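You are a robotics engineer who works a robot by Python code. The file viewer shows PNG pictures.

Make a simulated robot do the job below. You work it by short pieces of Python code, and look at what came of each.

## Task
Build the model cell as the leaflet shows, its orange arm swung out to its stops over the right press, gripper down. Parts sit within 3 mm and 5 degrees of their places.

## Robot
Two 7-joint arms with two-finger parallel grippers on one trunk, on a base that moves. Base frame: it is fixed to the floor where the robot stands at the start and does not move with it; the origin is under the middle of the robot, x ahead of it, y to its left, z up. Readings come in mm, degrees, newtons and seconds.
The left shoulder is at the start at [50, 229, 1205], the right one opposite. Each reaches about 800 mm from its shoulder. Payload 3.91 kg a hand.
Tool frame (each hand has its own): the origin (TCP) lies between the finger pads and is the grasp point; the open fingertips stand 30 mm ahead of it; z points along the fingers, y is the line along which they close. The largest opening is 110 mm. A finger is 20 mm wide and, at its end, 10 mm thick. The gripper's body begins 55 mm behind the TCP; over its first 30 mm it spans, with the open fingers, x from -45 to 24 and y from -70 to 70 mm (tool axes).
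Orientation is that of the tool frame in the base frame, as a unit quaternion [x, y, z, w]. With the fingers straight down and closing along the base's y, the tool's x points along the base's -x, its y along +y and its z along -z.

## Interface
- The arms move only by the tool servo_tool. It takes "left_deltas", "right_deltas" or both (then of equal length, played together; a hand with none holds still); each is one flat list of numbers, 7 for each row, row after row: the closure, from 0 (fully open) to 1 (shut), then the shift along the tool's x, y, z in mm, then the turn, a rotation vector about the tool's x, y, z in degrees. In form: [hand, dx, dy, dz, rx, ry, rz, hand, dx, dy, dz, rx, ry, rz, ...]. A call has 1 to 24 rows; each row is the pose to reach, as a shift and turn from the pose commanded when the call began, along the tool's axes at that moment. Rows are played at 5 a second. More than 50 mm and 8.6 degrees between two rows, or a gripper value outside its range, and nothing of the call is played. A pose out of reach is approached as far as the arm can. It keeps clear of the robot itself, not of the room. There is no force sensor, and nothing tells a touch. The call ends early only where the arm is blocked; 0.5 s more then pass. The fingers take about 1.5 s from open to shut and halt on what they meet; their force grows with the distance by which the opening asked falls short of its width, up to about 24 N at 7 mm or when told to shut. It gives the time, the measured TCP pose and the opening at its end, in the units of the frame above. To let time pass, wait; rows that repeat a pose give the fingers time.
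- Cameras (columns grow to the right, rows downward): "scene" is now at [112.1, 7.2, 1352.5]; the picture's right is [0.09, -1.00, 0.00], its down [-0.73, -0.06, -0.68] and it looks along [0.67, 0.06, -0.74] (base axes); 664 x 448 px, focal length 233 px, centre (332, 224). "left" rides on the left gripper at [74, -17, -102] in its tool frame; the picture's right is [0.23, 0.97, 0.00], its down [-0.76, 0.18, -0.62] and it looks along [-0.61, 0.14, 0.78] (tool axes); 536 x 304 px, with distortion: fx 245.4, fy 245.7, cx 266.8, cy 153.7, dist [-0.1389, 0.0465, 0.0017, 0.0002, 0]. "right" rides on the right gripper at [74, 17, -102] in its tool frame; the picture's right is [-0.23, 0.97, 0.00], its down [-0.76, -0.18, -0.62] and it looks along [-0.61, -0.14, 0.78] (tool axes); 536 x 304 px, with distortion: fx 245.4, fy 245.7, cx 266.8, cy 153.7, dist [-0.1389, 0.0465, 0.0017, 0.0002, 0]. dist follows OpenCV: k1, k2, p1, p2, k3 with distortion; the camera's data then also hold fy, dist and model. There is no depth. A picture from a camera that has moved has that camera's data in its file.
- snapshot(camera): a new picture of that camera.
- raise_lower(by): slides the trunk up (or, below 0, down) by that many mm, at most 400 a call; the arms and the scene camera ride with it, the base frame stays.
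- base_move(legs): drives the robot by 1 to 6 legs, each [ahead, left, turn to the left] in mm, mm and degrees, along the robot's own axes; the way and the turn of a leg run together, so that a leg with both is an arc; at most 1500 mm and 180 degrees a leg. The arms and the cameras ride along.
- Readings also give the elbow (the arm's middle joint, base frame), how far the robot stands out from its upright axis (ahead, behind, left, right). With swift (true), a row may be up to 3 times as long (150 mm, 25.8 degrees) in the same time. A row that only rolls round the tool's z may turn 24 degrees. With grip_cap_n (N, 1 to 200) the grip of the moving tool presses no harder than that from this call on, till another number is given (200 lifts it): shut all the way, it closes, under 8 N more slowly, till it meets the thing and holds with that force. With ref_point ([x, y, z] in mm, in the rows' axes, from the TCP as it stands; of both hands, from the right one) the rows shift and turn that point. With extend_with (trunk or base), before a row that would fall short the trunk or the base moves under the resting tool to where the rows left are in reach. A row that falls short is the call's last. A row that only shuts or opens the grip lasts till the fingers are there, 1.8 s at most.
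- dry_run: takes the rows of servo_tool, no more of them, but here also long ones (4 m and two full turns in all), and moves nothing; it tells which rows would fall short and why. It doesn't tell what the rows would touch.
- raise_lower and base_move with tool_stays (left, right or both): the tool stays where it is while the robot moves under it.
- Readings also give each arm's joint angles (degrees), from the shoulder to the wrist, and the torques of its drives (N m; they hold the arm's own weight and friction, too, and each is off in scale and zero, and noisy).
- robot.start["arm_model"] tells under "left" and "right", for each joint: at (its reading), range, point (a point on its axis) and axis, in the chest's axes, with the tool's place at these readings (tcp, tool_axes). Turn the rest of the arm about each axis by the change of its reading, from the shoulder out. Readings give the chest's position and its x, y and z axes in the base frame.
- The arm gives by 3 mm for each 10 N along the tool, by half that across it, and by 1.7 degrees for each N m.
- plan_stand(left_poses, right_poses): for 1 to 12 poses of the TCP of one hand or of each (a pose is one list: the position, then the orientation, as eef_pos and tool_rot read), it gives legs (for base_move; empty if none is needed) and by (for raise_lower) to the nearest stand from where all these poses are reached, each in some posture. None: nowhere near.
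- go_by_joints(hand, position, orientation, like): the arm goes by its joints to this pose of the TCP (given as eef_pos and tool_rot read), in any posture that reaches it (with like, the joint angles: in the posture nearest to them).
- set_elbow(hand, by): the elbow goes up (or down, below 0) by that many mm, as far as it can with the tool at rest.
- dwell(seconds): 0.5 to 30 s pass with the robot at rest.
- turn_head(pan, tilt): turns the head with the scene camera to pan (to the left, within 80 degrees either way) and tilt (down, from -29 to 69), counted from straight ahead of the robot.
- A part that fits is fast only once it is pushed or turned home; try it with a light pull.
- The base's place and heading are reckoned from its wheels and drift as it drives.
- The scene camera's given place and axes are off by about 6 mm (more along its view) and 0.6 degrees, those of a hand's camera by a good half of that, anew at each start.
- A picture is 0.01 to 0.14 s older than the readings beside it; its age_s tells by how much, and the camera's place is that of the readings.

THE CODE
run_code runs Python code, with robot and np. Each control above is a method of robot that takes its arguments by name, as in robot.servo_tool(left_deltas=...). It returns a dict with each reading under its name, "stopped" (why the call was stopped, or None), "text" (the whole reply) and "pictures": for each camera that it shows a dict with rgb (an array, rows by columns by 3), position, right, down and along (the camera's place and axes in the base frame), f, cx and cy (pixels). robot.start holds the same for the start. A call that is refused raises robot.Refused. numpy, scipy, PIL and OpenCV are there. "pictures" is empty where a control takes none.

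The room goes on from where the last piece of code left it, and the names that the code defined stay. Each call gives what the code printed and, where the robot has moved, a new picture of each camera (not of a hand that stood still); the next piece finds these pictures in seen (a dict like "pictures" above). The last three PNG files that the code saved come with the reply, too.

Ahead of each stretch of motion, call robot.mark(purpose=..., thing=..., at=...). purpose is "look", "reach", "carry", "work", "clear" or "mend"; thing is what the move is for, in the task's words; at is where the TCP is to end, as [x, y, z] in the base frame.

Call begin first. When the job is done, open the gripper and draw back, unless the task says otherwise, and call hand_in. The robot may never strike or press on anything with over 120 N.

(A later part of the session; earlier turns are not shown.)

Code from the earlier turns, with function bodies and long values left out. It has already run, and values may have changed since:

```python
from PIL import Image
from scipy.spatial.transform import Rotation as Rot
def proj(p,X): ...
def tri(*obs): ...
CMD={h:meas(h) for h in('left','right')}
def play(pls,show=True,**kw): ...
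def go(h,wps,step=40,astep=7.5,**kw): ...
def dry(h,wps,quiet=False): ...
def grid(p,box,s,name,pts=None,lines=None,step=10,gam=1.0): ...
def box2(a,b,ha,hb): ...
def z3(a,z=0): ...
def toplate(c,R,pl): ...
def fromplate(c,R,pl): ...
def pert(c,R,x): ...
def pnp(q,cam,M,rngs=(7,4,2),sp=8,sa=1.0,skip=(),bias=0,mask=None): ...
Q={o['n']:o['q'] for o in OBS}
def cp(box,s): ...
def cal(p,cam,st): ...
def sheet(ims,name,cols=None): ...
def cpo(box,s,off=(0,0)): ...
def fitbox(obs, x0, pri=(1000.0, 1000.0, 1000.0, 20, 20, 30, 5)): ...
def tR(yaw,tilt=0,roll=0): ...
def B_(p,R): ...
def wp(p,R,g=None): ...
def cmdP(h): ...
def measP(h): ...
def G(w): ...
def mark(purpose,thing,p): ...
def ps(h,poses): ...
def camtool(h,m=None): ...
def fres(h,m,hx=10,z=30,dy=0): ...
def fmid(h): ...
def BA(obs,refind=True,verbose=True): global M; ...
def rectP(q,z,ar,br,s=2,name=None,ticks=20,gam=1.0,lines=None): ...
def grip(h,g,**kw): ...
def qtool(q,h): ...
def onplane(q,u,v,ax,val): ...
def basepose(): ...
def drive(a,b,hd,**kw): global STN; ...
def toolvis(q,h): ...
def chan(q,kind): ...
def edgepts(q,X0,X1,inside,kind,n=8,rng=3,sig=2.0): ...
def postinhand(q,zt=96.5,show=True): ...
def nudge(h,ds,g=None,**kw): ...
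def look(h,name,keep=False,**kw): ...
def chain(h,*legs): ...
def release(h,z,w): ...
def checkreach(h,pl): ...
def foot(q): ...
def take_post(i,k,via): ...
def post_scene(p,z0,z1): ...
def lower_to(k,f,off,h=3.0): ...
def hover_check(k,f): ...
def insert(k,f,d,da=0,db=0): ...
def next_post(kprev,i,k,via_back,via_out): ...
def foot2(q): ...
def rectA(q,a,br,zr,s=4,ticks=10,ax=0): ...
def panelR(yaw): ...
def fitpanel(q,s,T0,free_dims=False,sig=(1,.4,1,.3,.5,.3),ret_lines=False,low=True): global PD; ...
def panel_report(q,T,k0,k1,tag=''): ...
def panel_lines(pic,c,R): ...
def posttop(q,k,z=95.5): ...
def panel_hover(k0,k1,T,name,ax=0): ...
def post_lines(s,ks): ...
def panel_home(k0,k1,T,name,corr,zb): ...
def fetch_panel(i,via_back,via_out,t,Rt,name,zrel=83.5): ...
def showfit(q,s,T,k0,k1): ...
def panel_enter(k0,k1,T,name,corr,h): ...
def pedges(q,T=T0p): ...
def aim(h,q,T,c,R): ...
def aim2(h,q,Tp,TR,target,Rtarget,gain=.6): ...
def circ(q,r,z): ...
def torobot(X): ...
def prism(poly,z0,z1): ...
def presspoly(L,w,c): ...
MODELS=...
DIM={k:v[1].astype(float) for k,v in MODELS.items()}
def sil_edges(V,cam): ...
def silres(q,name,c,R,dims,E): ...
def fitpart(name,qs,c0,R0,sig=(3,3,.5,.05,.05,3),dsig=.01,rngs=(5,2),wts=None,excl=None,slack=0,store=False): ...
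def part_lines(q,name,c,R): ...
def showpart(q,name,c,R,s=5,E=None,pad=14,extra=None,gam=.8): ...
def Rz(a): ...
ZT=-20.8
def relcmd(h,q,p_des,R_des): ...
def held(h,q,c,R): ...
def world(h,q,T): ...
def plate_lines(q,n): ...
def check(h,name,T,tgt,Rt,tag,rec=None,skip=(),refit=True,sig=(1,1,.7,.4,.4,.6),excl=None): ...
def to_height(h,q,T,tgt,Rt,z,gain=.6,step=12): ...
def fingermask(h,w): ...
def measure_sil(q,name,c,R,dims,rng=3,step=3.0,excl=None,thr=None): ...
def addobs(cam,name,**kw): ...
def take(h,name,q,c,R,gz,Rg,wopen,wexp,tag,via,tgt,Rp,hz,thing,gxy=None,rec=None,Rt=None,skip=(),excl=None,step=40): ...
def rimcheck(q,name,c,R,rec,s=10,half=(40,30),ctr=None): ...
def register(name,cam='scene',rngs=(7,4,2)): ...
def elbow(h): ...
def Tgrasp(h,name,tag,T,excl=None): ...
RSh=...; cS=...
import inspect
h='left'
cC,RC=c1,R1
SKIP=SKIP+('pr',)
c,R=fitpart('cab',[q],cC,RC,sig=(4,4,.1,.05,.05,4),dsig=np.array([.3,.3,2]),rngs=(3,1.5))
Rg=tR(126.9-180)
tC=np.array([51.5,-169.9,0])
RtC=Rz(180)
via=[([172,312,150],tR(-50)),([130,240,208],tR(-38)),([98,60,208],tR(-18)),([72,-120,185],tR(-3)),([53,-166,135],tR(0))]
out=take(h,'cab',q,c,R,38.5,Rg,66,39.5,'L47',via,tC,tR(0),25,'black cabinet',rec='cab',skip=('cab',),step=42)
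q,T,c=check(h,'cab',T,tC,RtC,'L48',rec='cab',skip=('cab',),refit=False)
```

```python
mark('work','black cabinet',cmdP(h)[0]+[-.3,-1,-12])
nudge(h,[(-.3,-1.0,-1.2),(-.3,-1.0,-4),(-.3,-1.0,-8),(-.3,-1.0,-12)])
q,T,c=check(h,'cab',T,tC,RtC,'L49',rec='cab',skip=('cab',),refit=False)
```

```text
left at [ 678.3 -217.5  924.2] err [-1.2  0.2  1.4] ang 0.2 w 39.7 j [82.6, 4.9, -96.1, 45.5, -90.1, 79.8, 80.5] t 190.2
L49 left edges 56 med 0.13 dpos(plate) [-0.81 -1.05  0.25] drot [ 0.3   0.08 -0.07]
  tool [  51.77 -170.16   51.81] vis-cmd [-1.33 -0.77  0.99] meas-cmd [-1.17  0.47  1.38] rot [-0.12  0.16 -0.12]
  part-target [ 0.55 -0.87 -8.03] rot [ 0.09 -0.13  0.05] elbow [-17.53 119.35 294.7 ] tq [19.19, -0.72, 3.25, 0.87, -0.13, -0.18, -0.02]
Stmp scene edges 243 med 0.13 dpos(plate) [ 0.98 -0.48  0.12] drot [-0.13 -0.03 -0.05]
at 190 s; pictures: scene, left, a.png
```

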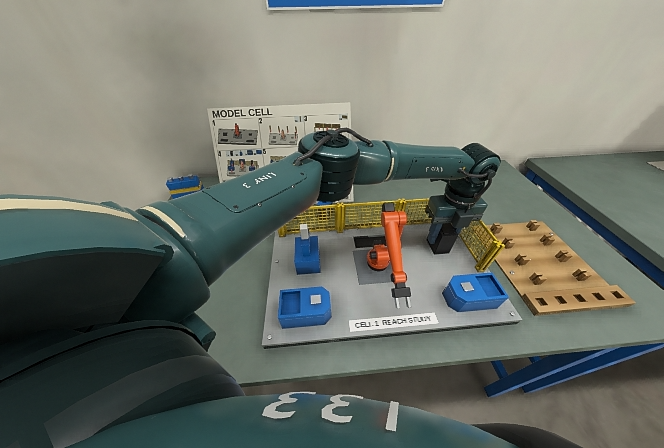

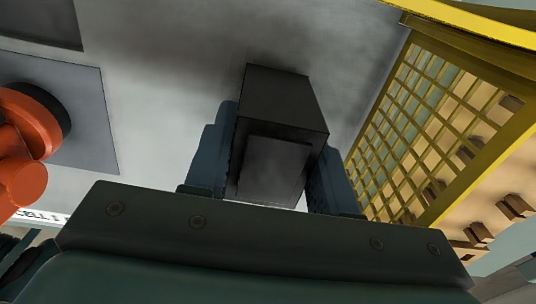

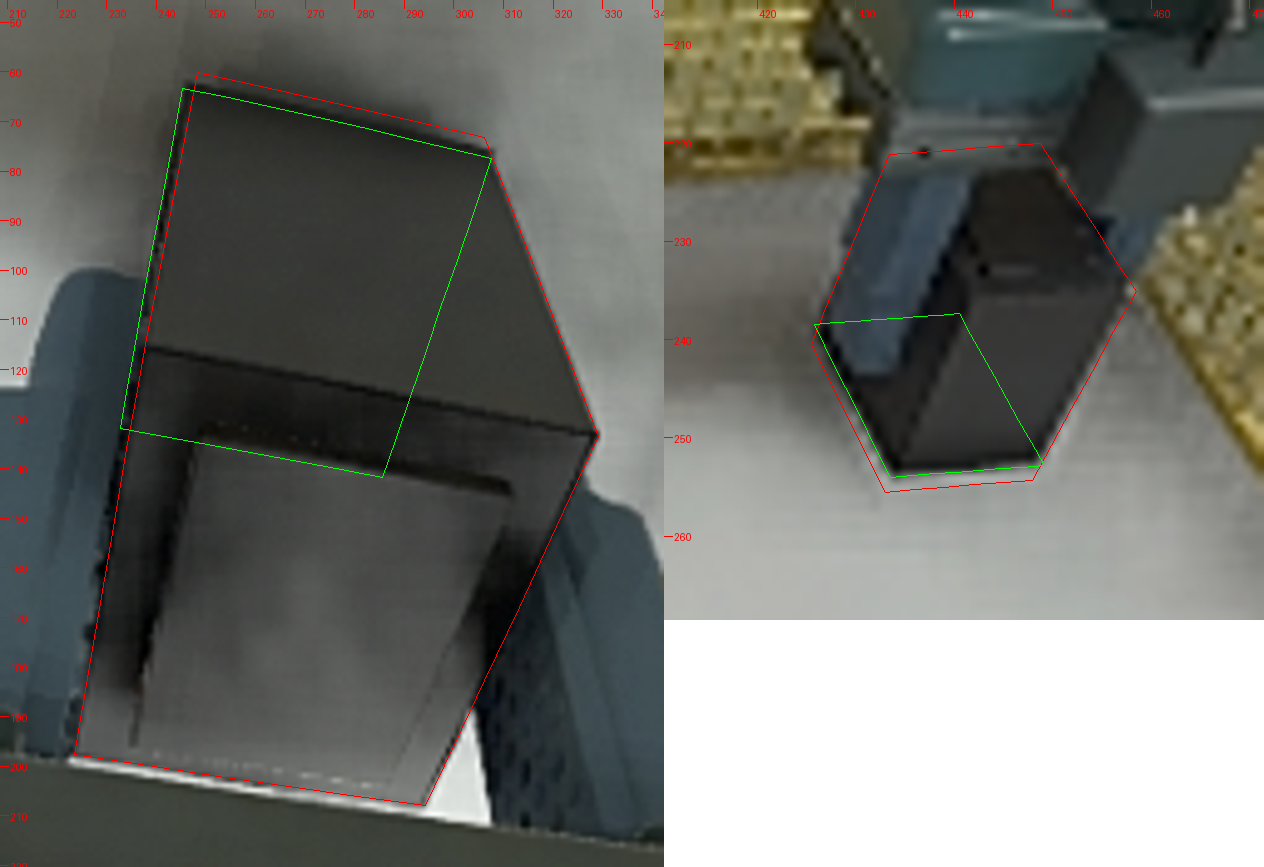

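```python
SKIP=SKIP+('cab',)
for n in Q:
    q=Q[n]
    if 'rgb' not in q or n[0]=='S': continue
    c=np.array([-5,0,165]);u=proj(q,c)[0];d=(c-q['position']);H,W_=q['rgb'].shape[:2]
    if d@q['along']>.55*np.linalg.norm(d) and 20<u[0]<W_-20 and 15<u[1]<H-20 and not(q.get('fmask') is not None and q['fmask'][int(u[1]),int(u[0])]): print(n,u.round(),np.linalg.norm(d).round(),q['position'].round())
sheet([Image.fromarray(Q[n]['rgb']) for n in('L42','L43','L37','L38','L40','L32')],'a.png',2)
```

```text
L0 [104. 194.] 360.0 [-236.  193.  362.]
R0 [388. 193.] 391.0 [-314.  -58.  397.]
Rp1 [133. 184.] 205.0 [123.  61. 313.]
Rp1h [ 86. 198.] 215.0 [154.  59. 297.]
Rp1h2 [ 83. 201.] 212.0 [153.  59. 293.]
Rp1i [ 73. 210.] 206.0 [153.  60. 283.]
Rp3 [ 26. 257.] 344.0 [ 112. -288.  313.]
Rp3h [ 25. 267.] 315.0 [ 113. -261.  295.]
Rp3h2 [ 24. 270.] 312.0 [ 111. -260.  293.]
at 190 s; pictures: a.png
```

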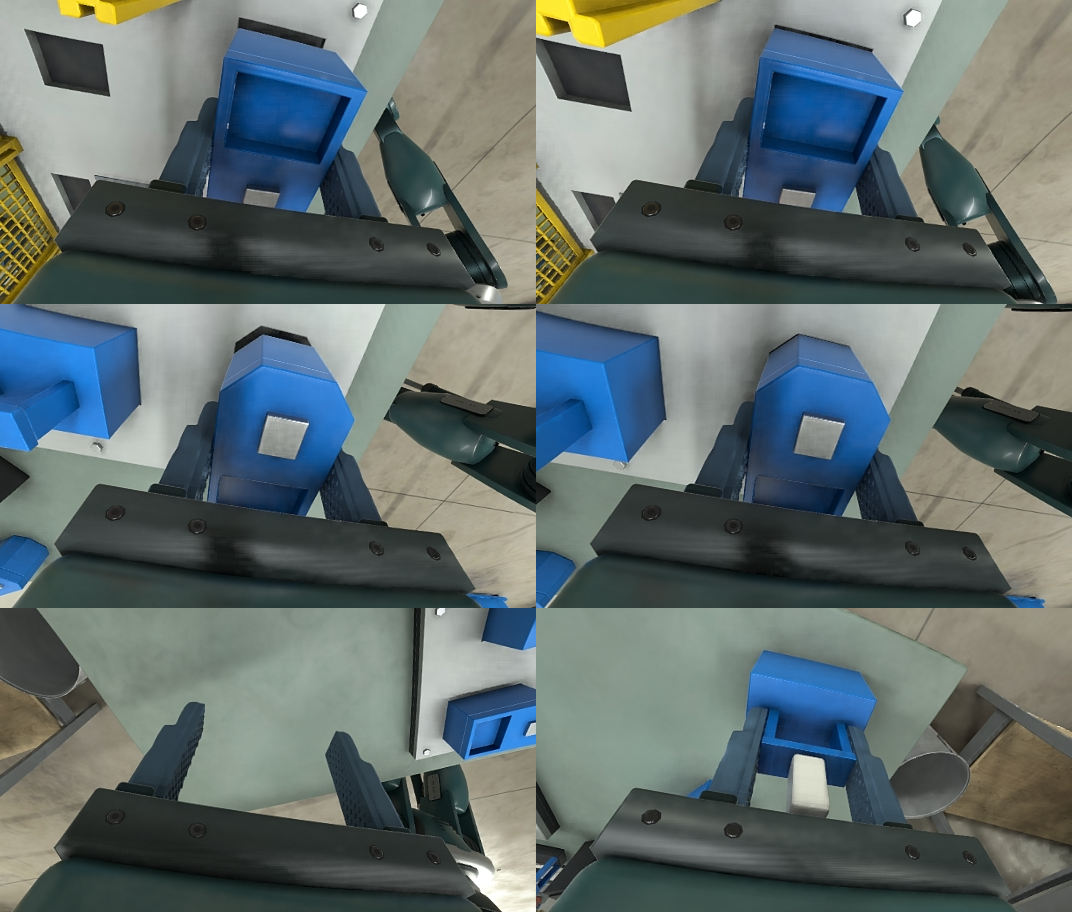

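```python
p0,R0=cmdP(h)
ux=np.array([np.cos(np.radians(10.06)),np.sin(np.radians(10.06)),0])
gS=np.r_[(cS-6*ux)[:2],ZT+78];RgS=tR(10.06,22);hovS=gS+[0,0,68]
route=[wp([58,-160,150],R0),wp([95,-60,205],tR(0,3)),wp([115,200,215],tR(3,10),G(90)),wp([165,400,205],tR(7,17),G(110)),wp([265,525,175],RgS),wp(hovS,RgS)]
pl=chain(h,([wp(p0+[0,0,60],R0,G(62))],20,False),(route,48,True),([wp(gS,RgS)],30,True))
print(len(pl),checkreach(h,pl))
print(hovS,gS)
```

```text
27 True
[346.43 563.73 125.2 ] [346.43 563.73  57.2 ]
at 190 s; pictures: scene
```

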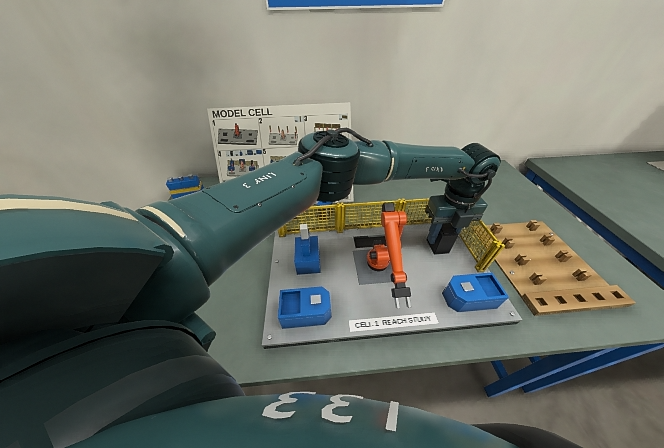

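```python
mark('clear','black cabinet',p0+[0,0,60])
release(h,53.5,58);p0,R0=cmdP(h)
play({h:chain(h,([wp(p0+[0,0,20],R0)],10,False),([wp(p0+[0,0,62],R0)],21,False))},show=False)
mark('reach','banded machine',hovS)
go(h,route,48)
q,p,R_=look(h,'L50',skip=SKIP,keep=False)
s=addobs('scene','S50',skip=SKIP,keep=False)
ex=lambda X,Xw:40<X[2]<56
c,R=fitpart('sh',[q],cS,RSh,sig=(3,3,.3,.05,.05,3),excl=ex)
sheet([showpart(q,'sh',c,R,5,fitpart.Es[0]),showpart(s,'cab',tC+[0,0,-5.8],RtC,5)],'a.png')
```

```text
left at [832.6 558.2 997.8] err [-2.4  1.8  0.6] ang 0.3 w 110.1 j [92.3, 83.7, -103.5, 40.7, -83.7, 61.3, 6.8] t 196.8
L50 left edges 0 med None dpos(plate) [0. 0. 0.] drot [0. 0. 0.]
  tool [344.76 565.59 125.73] vis-cmd [-1.68  1.86  0.53] meas-cmd [-2.08  2.2   0.6 ] rot [-0.21 -0.26  0.01]
S50 scene edges 254 med 0.13 dpos(plate) [ 0.37 -0.08  0.01] drot [-0.05  0.   -0.01]
  sh at [352.93 566.43 -19.51] ypr [99.73  0.02 -0.01] dims [44.51 19.98 44.   12.72 52.   78.16] n [72] med px [0.13]
at 197 s; pictures: scene, left, a.png
```

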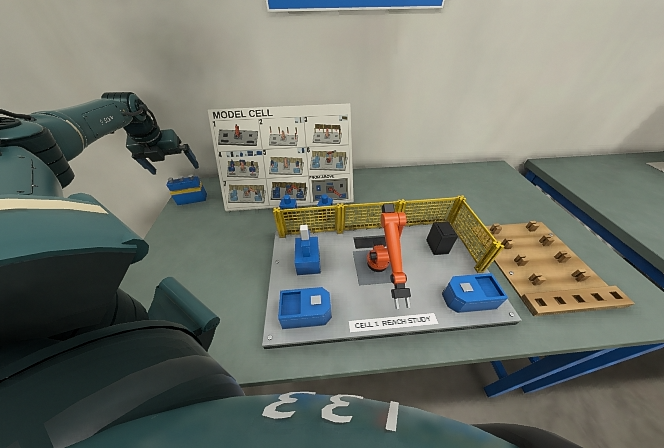

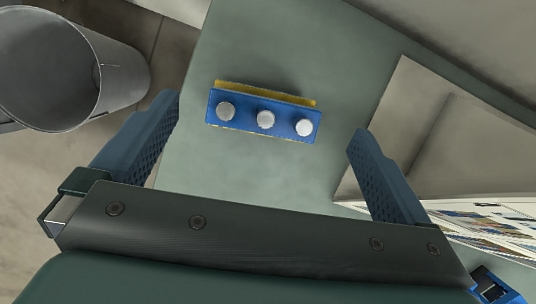

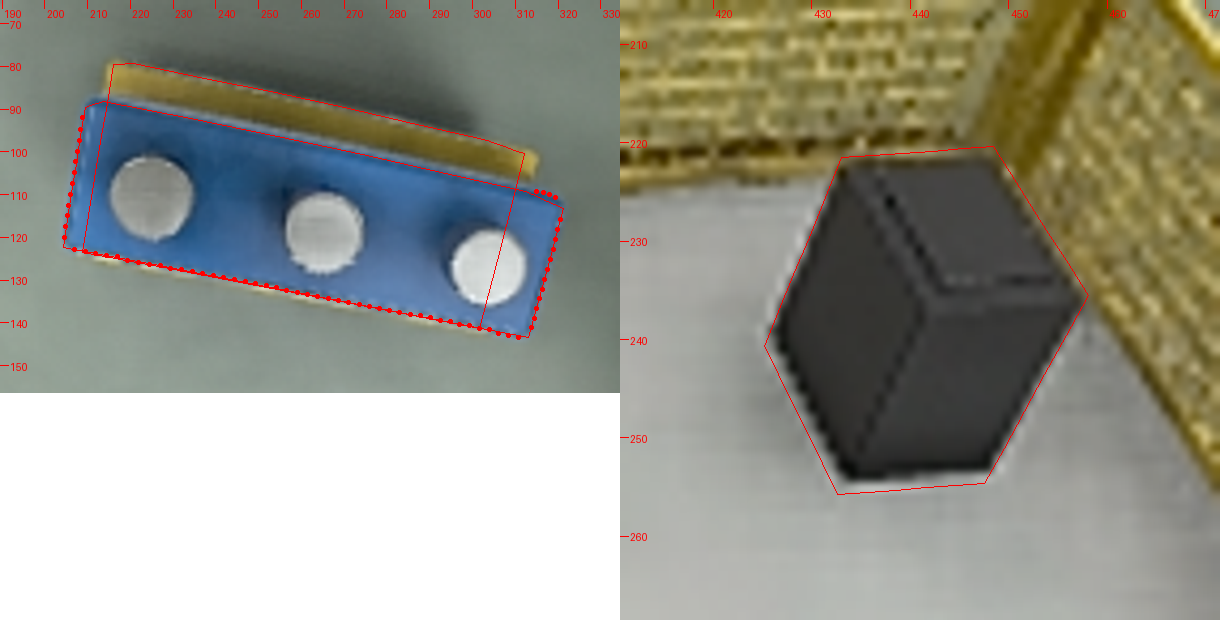

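```python
c,R=fitpart('sh',[q],cS,RSh,sig=(3,3,.1,.05,.05,3),excl=ex,dsig=np.array([1,.01,.01,.5,.01,.3]),store=True)
c=np.r_[c[:2],ZT];yw=R.as_euler('ZYX',degrees=True)[0]-90
tS=np.array([85.6,.2,0]);RtS=Rz(-90)
via=[([328,556,140],tR(2,22)),([230,500,215],tR(-35,22)),([150,380,238],tR(-78,22)),([112,230,240],tR(-120,22)),([100,90,235],tR(-160,22)),([92,10,195],tR(-180,22))]
out=take(h,'sh',q,c,R,ZT+78,tR(yw,22),110,89.5,'L51',via,tS+[6,0,0],tR(-180,22),28,'banded machine',gxy=(c-6*ux)[:2],rec='sh',skip=('sh',),excl=ex,step=42)
```

```text
sh at [353.37 566.39 -20.73] ypr [99.63  0.01 -0.  ] dims [44.92 19.98 44.   13.43 52.   78.18] n [74] med px [0.08] 
left hand would fall short: row 15, 16, 17 (row 15: joint 3, 7 at its end (1 is at the shoulder); short by 15.0 mm and 76.0 degrees; another posture of the arm reaches the last pose; with extend_with the robot looks for a place from which the rows are in reach)
at 197 s; pictures: scene
```

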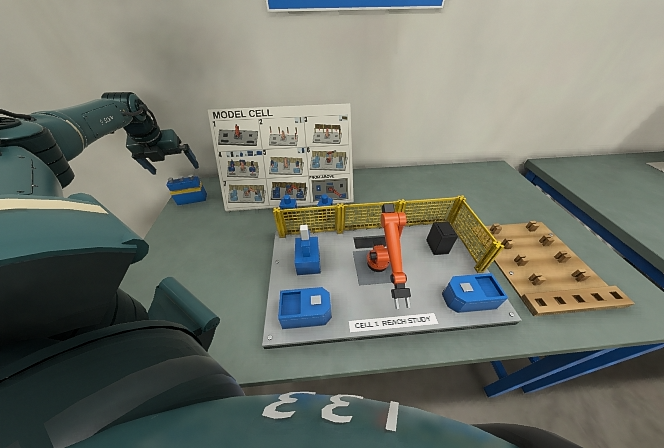

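```python
W_=[wp(v,r) for v,r in via]
for yend in(-150,-165,-169,-175,-180):
    print(yend,end=' ');dry(h,W_[:4]+[wp([100,90,235],tR(-145,22)),wp([92,10,195],tR(yend,22)),wp([91.6,0,72],tR(yend,22))])
print({k:[j['range'] for j in v['joints']] if 'joints' in v else list(v) for k,v in robot.start['arm_model'].items() if isinstance(v,dict)})
```

```text
-150 every row is in reach
-165 every row is in reach
-169 every row is in reach
-175 left hand would fall short: row 6, 7 (row 6: joint 3, 7 at its end (1 is at the shoulder); short by 22.0 mm and 80.0 degrees; another posture of the arm reaches the last pose; with extend_with the robot looks for a place from which the rows are in reach)
-180 left hand would fall short: row 6, 7 (row 6: joint 3, 7 at its end (1 is at the shoulder); short by 21.0 mm and 75.0 degrees; another posture of the arm reaches the last pose; with extend_with the robot looks for a place from which the rows are in reach)
{'left': ['at', 'range', 'point', 'axis', 'slides', 'tcp', 'tool_axes'], 'right': ['at', 'range', 'point', 'axis', 'slides', 'tcp', 'tool_axes']}
at 197 s; pictures: scene
```

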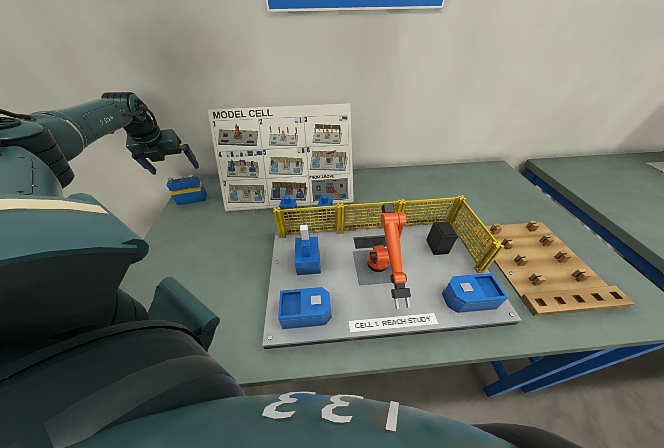

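```python
def rows(h,pl,start=None):
    p0,r0=start or CMD[h];out=[];prev=np.zeros(3)
    for p,r,g in pl:
        v=np.degrees((r0.inv()*r).as_rotvec());n=np.linalg.norm(v)
        if n>90:
            alt=v*(1-360/n)
            if np.linalg.norm(alt-prev)<np.linalg.norm(v-prev): v=alt
        prev=v
        out+= [float(np.clip(g,0,1))]+list(map(float,r0.inv().apply(p-p0)))+list(map(float,v))
    return out
if dry(h,W_+[wp([91.6,0,68],tR(-180,22))]):
    out=take(h,'sh',q,c,R,ZT+78,tR(yw,22),110,89.5,'L51',via,tS+[6,0,0],tR(-180,22),32,'banded machine',gxy=(c-6*ux)[:2],rec='sh',skip=('sh',),excl=ex,step=42)
```

```text
every row is in reach
left at [835.9 556.8 928.5] err [-1.1 -0.5 -0.4] ang 0.34 w 110.1 j [77.0, 78.4, -105.2, 33.4, -67.7, 51.0, 1.3] t 198.2
left at [835.9 556.9 928.5] err [-1.1 -0.4 -0.4] ang 0.34 w 89.7 j [77.0, 78.4, -105.2, 33.4, -67.8, 51.0, 1.3] t 199.3
L51g left edges 0 med None dpos(plate) [0. 0. 0.] drot [0. 0. 0.]
  sh at [354.51 566.59 -19.96] ypr [99.79  0.07 -0.32] dims [44.92 19.99 44.   13.43 52.   78.18] n [51] med px [0.07] 
  held [-21.42  -1.53  73.71]
left at [685.1 -45.6 981.3] err [-1.5 -1.6 -0.7] ang 0.16 w 89.7 j [86.6, 37.1, -93.7, 69.6, -69.5, 90.5, -108.7] t 206.3
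L51 left edges 90 med 0.08 dpos(plate) [ 0.59  0.05 -0.33] drot [0.06 0.05 0.16]
  tool [ 90.46  -1.07 109.58] vis-cmd [-1.14 -1.27 -0.42] meas-cmd [-1.8  -1.31 -0.7 ] rot [-0.04  0.19  0.04]
  sh at [83.07 -2.56 32.86] ypr [-89.94  -0.11  -0.35] dims [44.92 19.98 44.   13.43 52.   78.18] n [43] med px [0.05] 
  held [-22.13  -1.53  73.83] part [83.07 -2.56 32.86] elbow [ 53.   276.87 318.5 ]
at 206 s; pictures: scene, left, a.png
```

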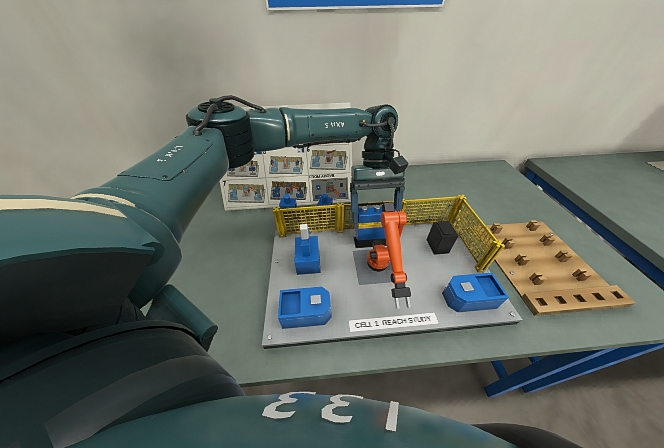

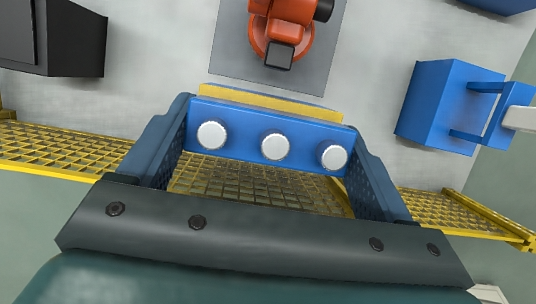

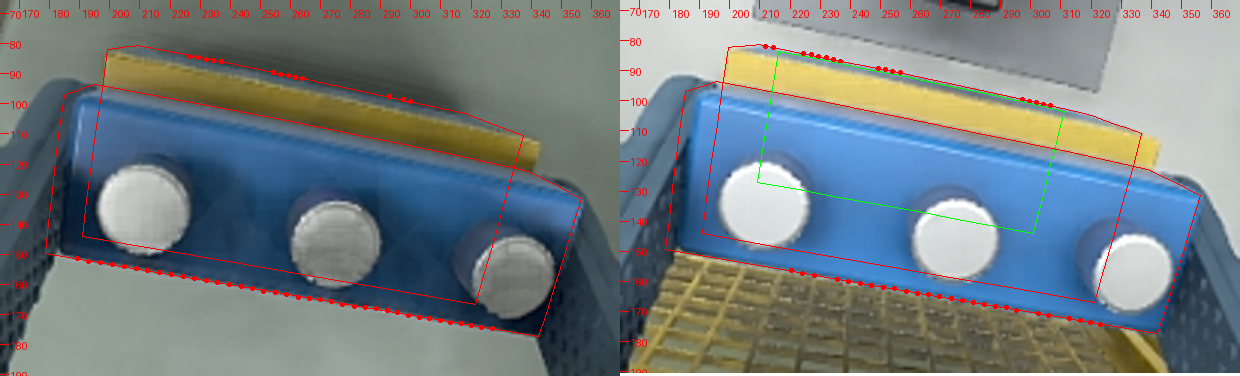

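```python
q,T=out
T=(np.array([T[0][0]+.2,0.25,T[0][2]]),T[1])
c,R=world(h,q,T);print(c)
im1=showpart(q,'sh',c,R,7,None)
to_height(h,q,T,tS,RtS,3.0)
q,T,c=check(h,'sh',T,tS,RtS,'L52',rec='sh',skip=('sh',),refit=False)
sheet([im1,rimcheck(q,'sh',*world(h,q,T),'sh',9,(14,58),tS+[-20,0,0])],'b.png',1)
```

```text
[82.89 -0.78 32.93]
left at [688.  -44.  951.6] err [-0.9 -1.3 -0.5] ang 0.47 w 89.7 j [83.6, 36.4, -94.2, 67.8, -70.9, 88.0, -110.6] t 207.5
L52 left edges 70 med 0.09 dpos(plate) [0.27 0.21 0.17] drot [ 0.02  0.02 -0.04]
  tool [93.11  0.1  79.52] vis-cmd [-0.92 -0.99 -0.57] meas-cmd [-1.09 -1.15 -0.5 ] rot [ 0.22  0.35 -0.18]
  part-target [-0.01  0.03  2.87] rot [ 0.33 -0.2  -0.3 ] elbow [ 51.07 275.2  304.9 ] tq [18.98, -0.3, 4.85, 1.06, 0.69, 0.04, -0.07]
Stmp scene edges 233 med 0.12 dpos(plate) [ 0.95  0.01 -0.01] drot [-0.12 -0.   -0.06]
at 207 s; pictures: scene, left, a.png, b.png
```

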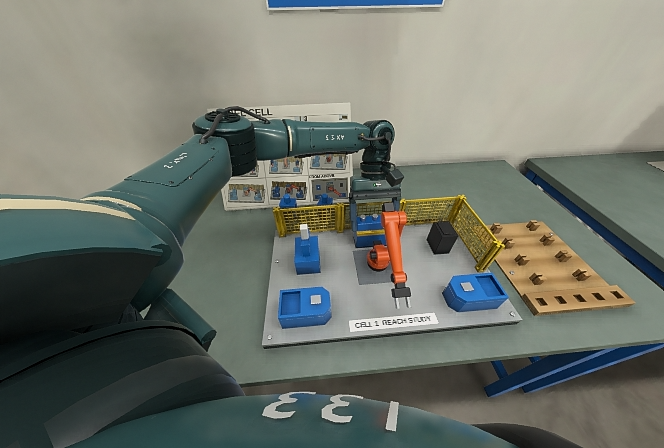

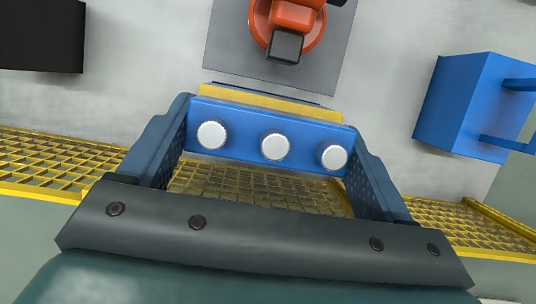

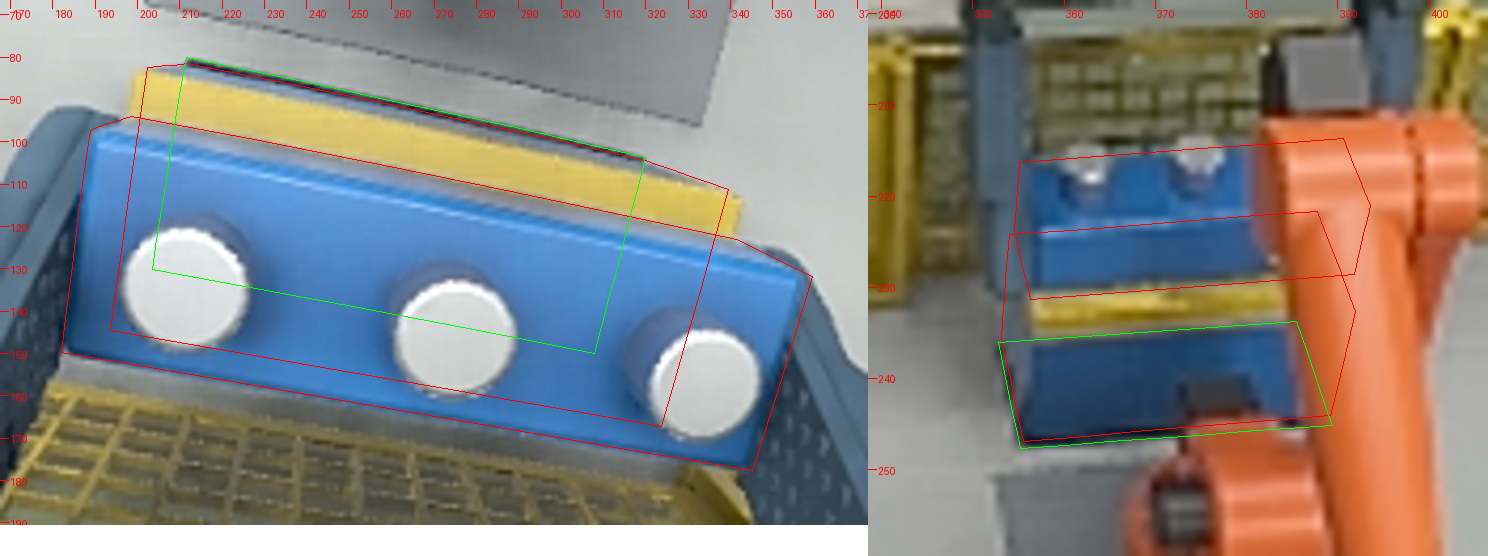

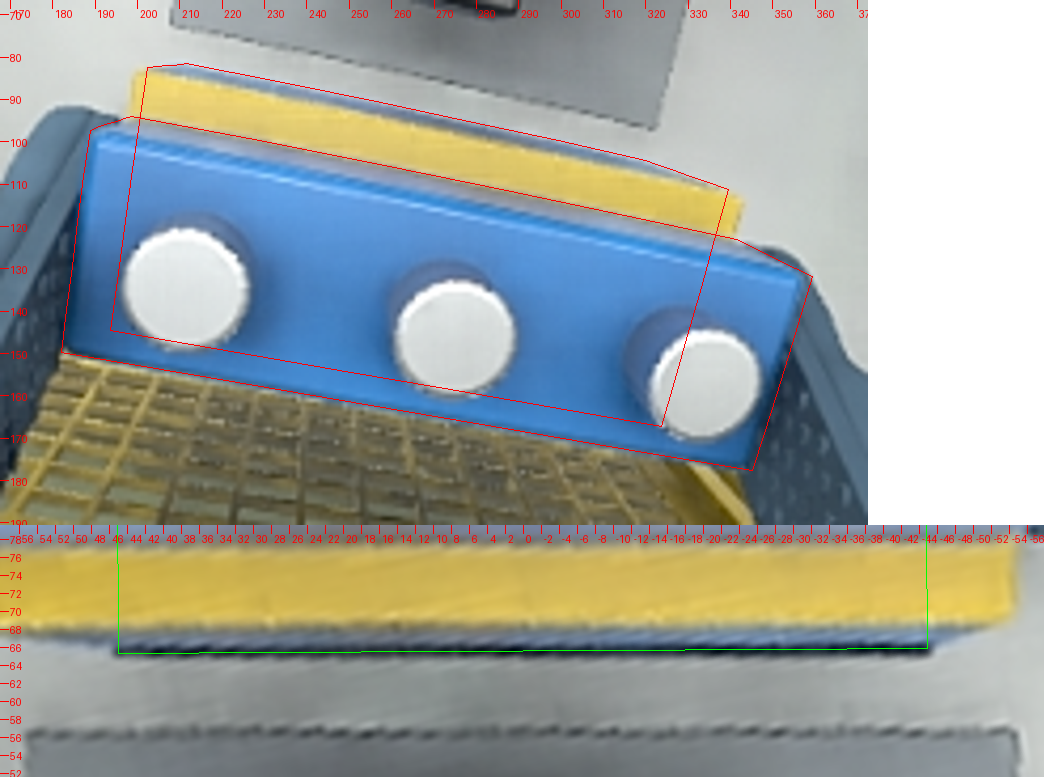

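```python
p0,R0=cmdP(h);R1=Rz(-.25)*R0
mark('work','banded machine',p0+[0,0,-12])
play({h:[B_(p0+[0.1,0,-d],R1)+(1.0,) for d in(1.5,4.5,8,11.5)]})
q,T,c=check(h,'sh',T,tS,RtS,'L53',rec='sh',skip=('sh',),refit=False)
```

```text
left at [687.8 -44.7 944. ] err [-1.2 -2.   3.4] ang 0.23 w 89.7 j [82.7, 35.9, -94.4, 66.9, -71.4, 87.5, -111.5] t 208.5
L53 left edges 67 med 0.1 dpos(plate) [ 0.39  1.35 -1.14] drot [ 0.06 -0.18 -0.02]
  tool [93.11  0.24 70.61] vis-cmd [-1.03 -0.85  2.02] meas-cmd [-1.51 -1.8   3.4 ] rot [0.02 0.2  0.1 ]
  part-target [ 0.2   0.35 -6.07] rot [-0.25 -0.12 -0.15] elbow [ 49.18 271.58 301.1 ] tq [17.1, 0.41, 4.35, 1.41, 0.32, -0.22, -0.09]
Stmp scene edges 231 med 0.13 dpos(plate) [ 1.04 -0.   -0.22] drot [-0.11  0.01 -0.06]
at 209 s; pictures: scene, left, a.png
```

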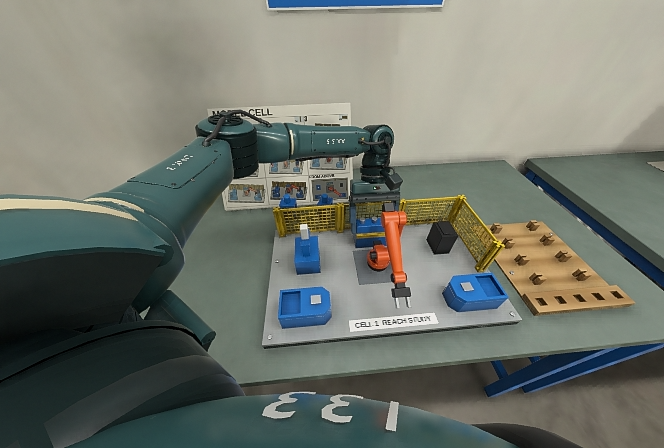

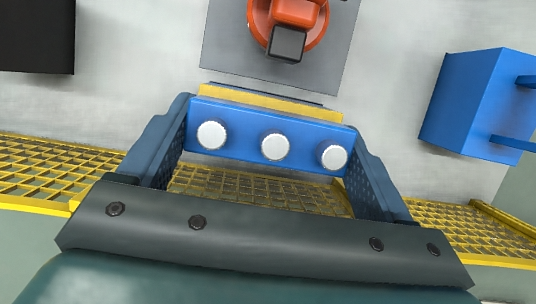

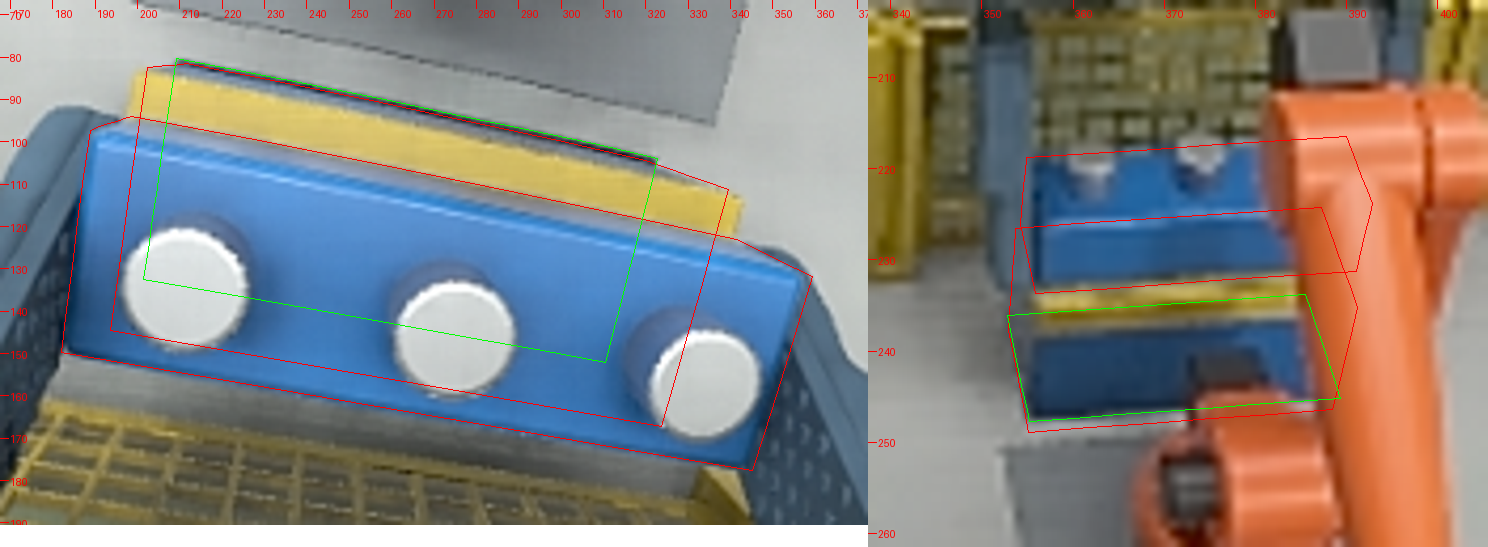

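```python
cH1=np.array([233,226,ZT]);RH1=Rz(84);cH2=np.array([225,115,ZT]);RH2=Rz(157)
ims=[]
for n,c,R in(('R12',cH1,RH1),('R12',cH2,RH2),('Rp0j',cH2,RH2),('Rp0',cH2,RH2),('L33',cH1,RH1),('Rp0',cH1,RH1)):
    ims.append(showpart(Q[n],'head',c,R,4,None,pad=22))
sheet(ims,'a.png',3)
ims=[]
for n in('L0','L1','L2','L4','L8'):
    ims.append(Image.fromarray(Q[n]['rgb']));print(n,Q[n]['position'])
sheet(ims,'b.png',2)
```

```text
L0 [-236.48  192.73  361.6 ]
L1 [  4.19 231.02 265.15]
L2 [ 96.84  86.14 265.32]
L4 [-136.17  228.81  382.7 ]
L8 [-273.21  515.43  383.95]
at 209 s; pictures: a.png, b.png
```

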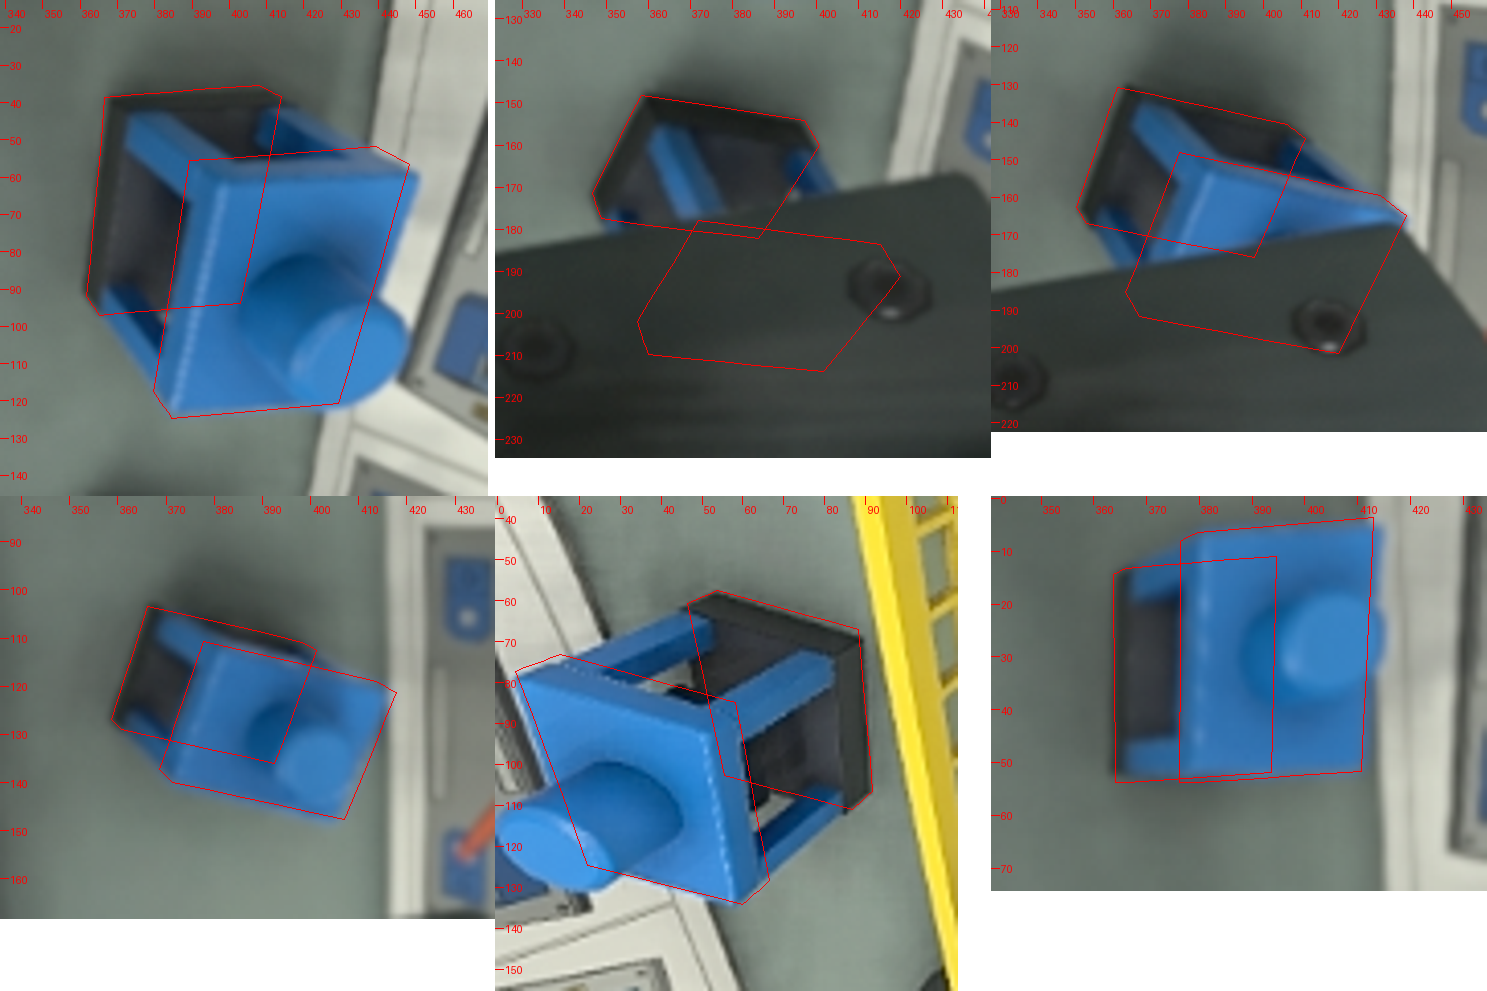

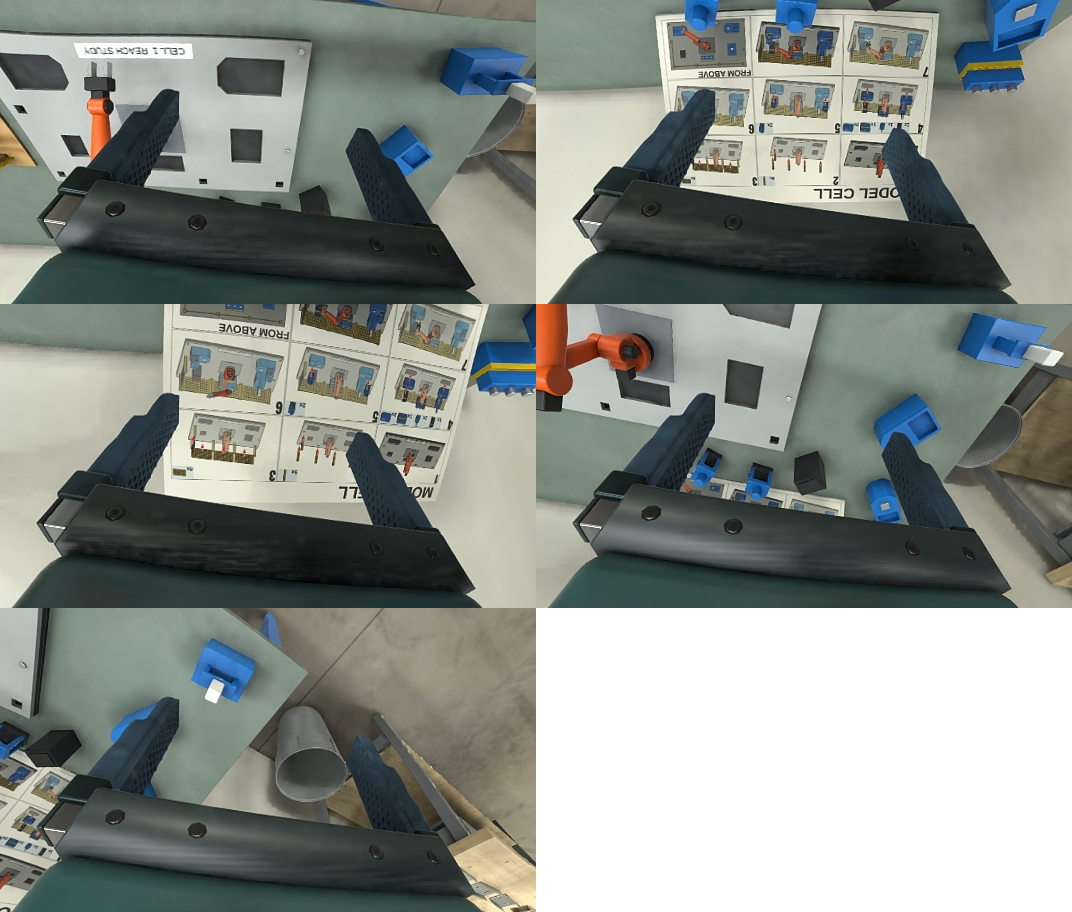

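```python
def cyl(r,n=16): return np.array([[r*np.cos(t),r*np.sin(t)] for t in np.arange(n)*2*np.pi/n])
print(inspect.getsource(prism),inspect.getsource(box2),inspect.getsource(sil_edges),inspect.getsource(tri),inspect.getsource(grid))
MODELS['head']=(lambda d:[prism(box2(0,0,d[0],d[1]),0,d[2]),prism(box2(0,0,d[5],d[6]),d[3],d[4])],None,['dark','blue'])
DIM['head']=np.array([23,17.8,10,45,55,23,17.8])
cH1,RH1=fitpart('head',[Q[n] for n in('R12','R9','L33','L34','Rp0','Rp0h','L4')],cH1,RH1,sig=(3,3,.1,.05,.05,3),dsig=2,slack=1,store=True,rngs=(4,2,1.5))
cH2,RH2=fitpart('head',[Q[n] for n in('R8','R9','Rp0j','Rp0','Rp0h','L4')],cH2,RH2,sig=(3,3,.1,.05,.05,3),dsig=.5,slack=1,rngs=(4,2,1.5))
ims=[]
for n,c,R in(('R12',cH1,RH1),('L33',cH1,RH1),('Rp0',cH2,RH2)):
    ims.append(showpart(Q[n],'head',c,R,4,None,pad=22))
sheet(ims,'a.png',3)
sheet([grid(Q['S50'],(190,90,370,220),5),grid(Q['S31'],(160,90,340,220),5)],'b.png')
```

```text
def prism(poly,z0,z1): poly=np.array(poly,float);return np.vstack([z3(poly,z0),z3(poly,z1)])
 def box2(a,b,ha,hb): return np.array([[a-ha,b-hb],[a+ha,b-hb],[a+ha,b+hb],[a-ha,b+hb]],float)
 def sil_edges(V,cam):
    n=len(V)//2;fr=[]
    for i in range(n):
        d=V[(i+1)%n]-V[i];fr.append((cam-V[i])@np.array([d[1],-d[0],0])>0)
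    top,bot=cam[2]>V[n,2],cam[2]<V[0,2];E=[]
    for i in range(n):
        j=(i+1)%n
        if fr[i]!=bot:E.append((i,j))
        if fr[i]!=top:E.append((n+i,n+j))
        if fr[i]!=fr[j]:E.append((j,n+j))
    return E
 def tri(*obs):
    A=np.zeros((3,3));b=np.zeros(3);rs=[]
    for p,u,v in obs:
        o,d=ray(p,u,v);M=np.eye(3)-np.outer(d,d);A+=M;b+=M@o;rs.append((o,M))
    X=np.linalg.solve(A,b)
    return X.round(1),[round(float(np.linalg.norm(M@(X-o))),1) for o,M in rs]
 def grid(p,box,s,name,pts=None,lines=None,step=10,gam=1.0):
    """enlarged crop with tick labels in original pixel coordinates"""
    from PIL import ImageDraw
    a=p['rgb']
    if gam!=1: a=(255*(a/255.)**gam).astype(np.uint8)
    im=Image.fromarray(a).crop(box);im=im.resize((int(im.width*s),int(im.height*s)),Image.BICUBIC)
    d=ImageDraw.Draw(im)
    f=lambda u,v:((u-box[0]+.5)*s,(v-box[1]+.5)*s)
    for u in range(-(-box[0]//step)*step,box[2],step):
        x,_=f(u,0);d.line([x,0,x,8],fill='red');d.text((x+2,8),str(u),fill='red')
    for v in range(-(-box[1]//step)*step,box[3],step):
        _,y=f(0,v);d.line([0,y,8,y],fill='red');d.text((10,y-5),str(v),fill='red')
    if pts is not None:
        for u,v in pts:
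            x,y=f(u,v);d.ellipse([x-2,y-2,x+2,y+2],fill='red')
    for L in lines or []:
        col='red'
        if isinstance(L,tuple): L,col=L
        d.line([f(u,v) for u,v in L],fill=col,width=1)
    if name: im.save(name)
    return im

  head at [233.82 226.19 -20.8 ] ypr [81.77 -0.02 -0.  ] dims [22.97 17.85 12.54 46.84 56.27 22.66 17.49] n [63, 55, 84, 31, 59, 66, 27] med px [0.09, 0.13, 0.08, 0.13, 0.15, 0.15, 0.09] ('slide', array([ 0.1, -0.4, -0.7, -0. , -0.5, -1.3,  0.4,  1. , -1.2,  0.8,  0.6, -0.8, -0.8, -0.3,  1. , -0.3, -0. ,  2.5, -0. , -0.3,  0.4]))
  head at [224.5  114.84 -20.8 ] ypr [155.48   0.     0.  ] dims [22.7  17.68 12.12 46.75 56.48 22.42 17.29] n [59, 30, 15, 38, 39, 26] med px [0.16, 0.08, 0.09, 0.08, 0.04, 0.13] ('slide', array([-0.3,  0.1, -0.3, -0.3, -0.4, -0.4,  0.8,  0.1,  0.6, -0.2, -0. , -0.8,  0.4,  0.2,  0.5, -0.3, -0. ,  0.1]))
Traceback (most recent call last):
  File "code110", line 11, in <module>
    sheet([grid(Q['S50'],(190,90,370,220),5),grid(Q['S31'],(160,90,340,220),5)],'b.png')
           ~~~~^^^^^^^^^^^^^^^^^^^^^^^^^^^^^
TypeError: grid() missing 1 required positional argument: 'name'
at 209 s; pictures: a.png
```

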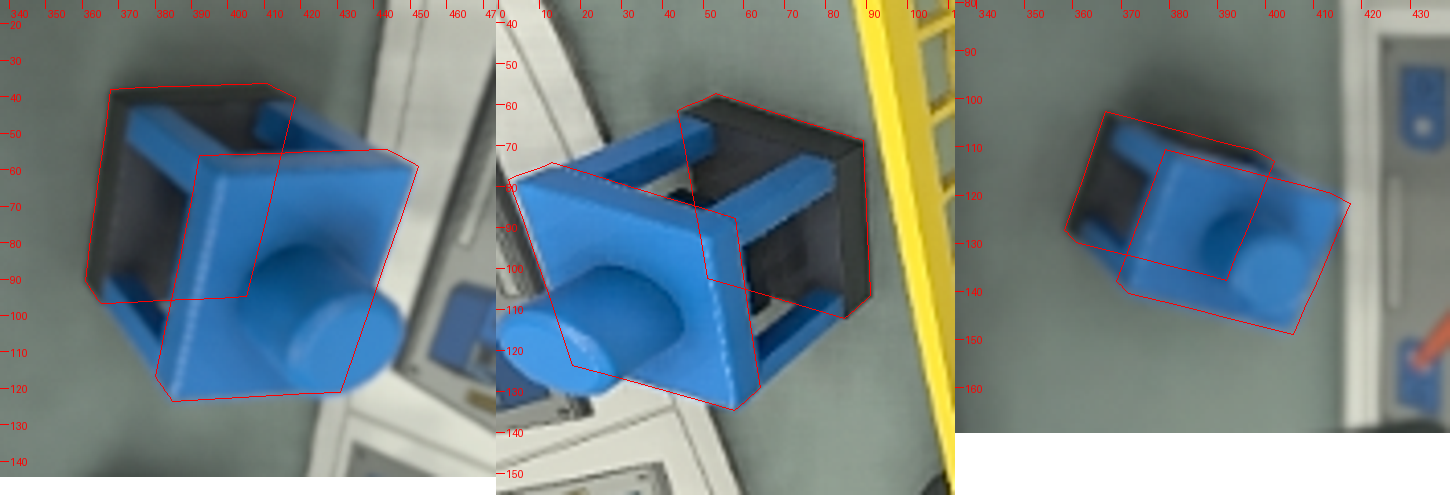

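```python
sheet([grid(Q['S50'],(190,90,370,220),4,None),grid(Q['S31'],(160,90,340,220),4,None),grid(Q['L1'],(100,0,420,220),2.3,None,step=20),grid(Q['L2'],(150,0,500,220),2.1,None,step=20)],'b.png',2)
print(tri((Q['R12'],428.5,108.5),(Q['L33'],13.5,120),(Q['Rp0'],404,27.5)))
```

```text
(array([232.4, 225.8,  55.5]), [0.7, 1.2, 0.6])
at 209 s; pictures: b.png
```

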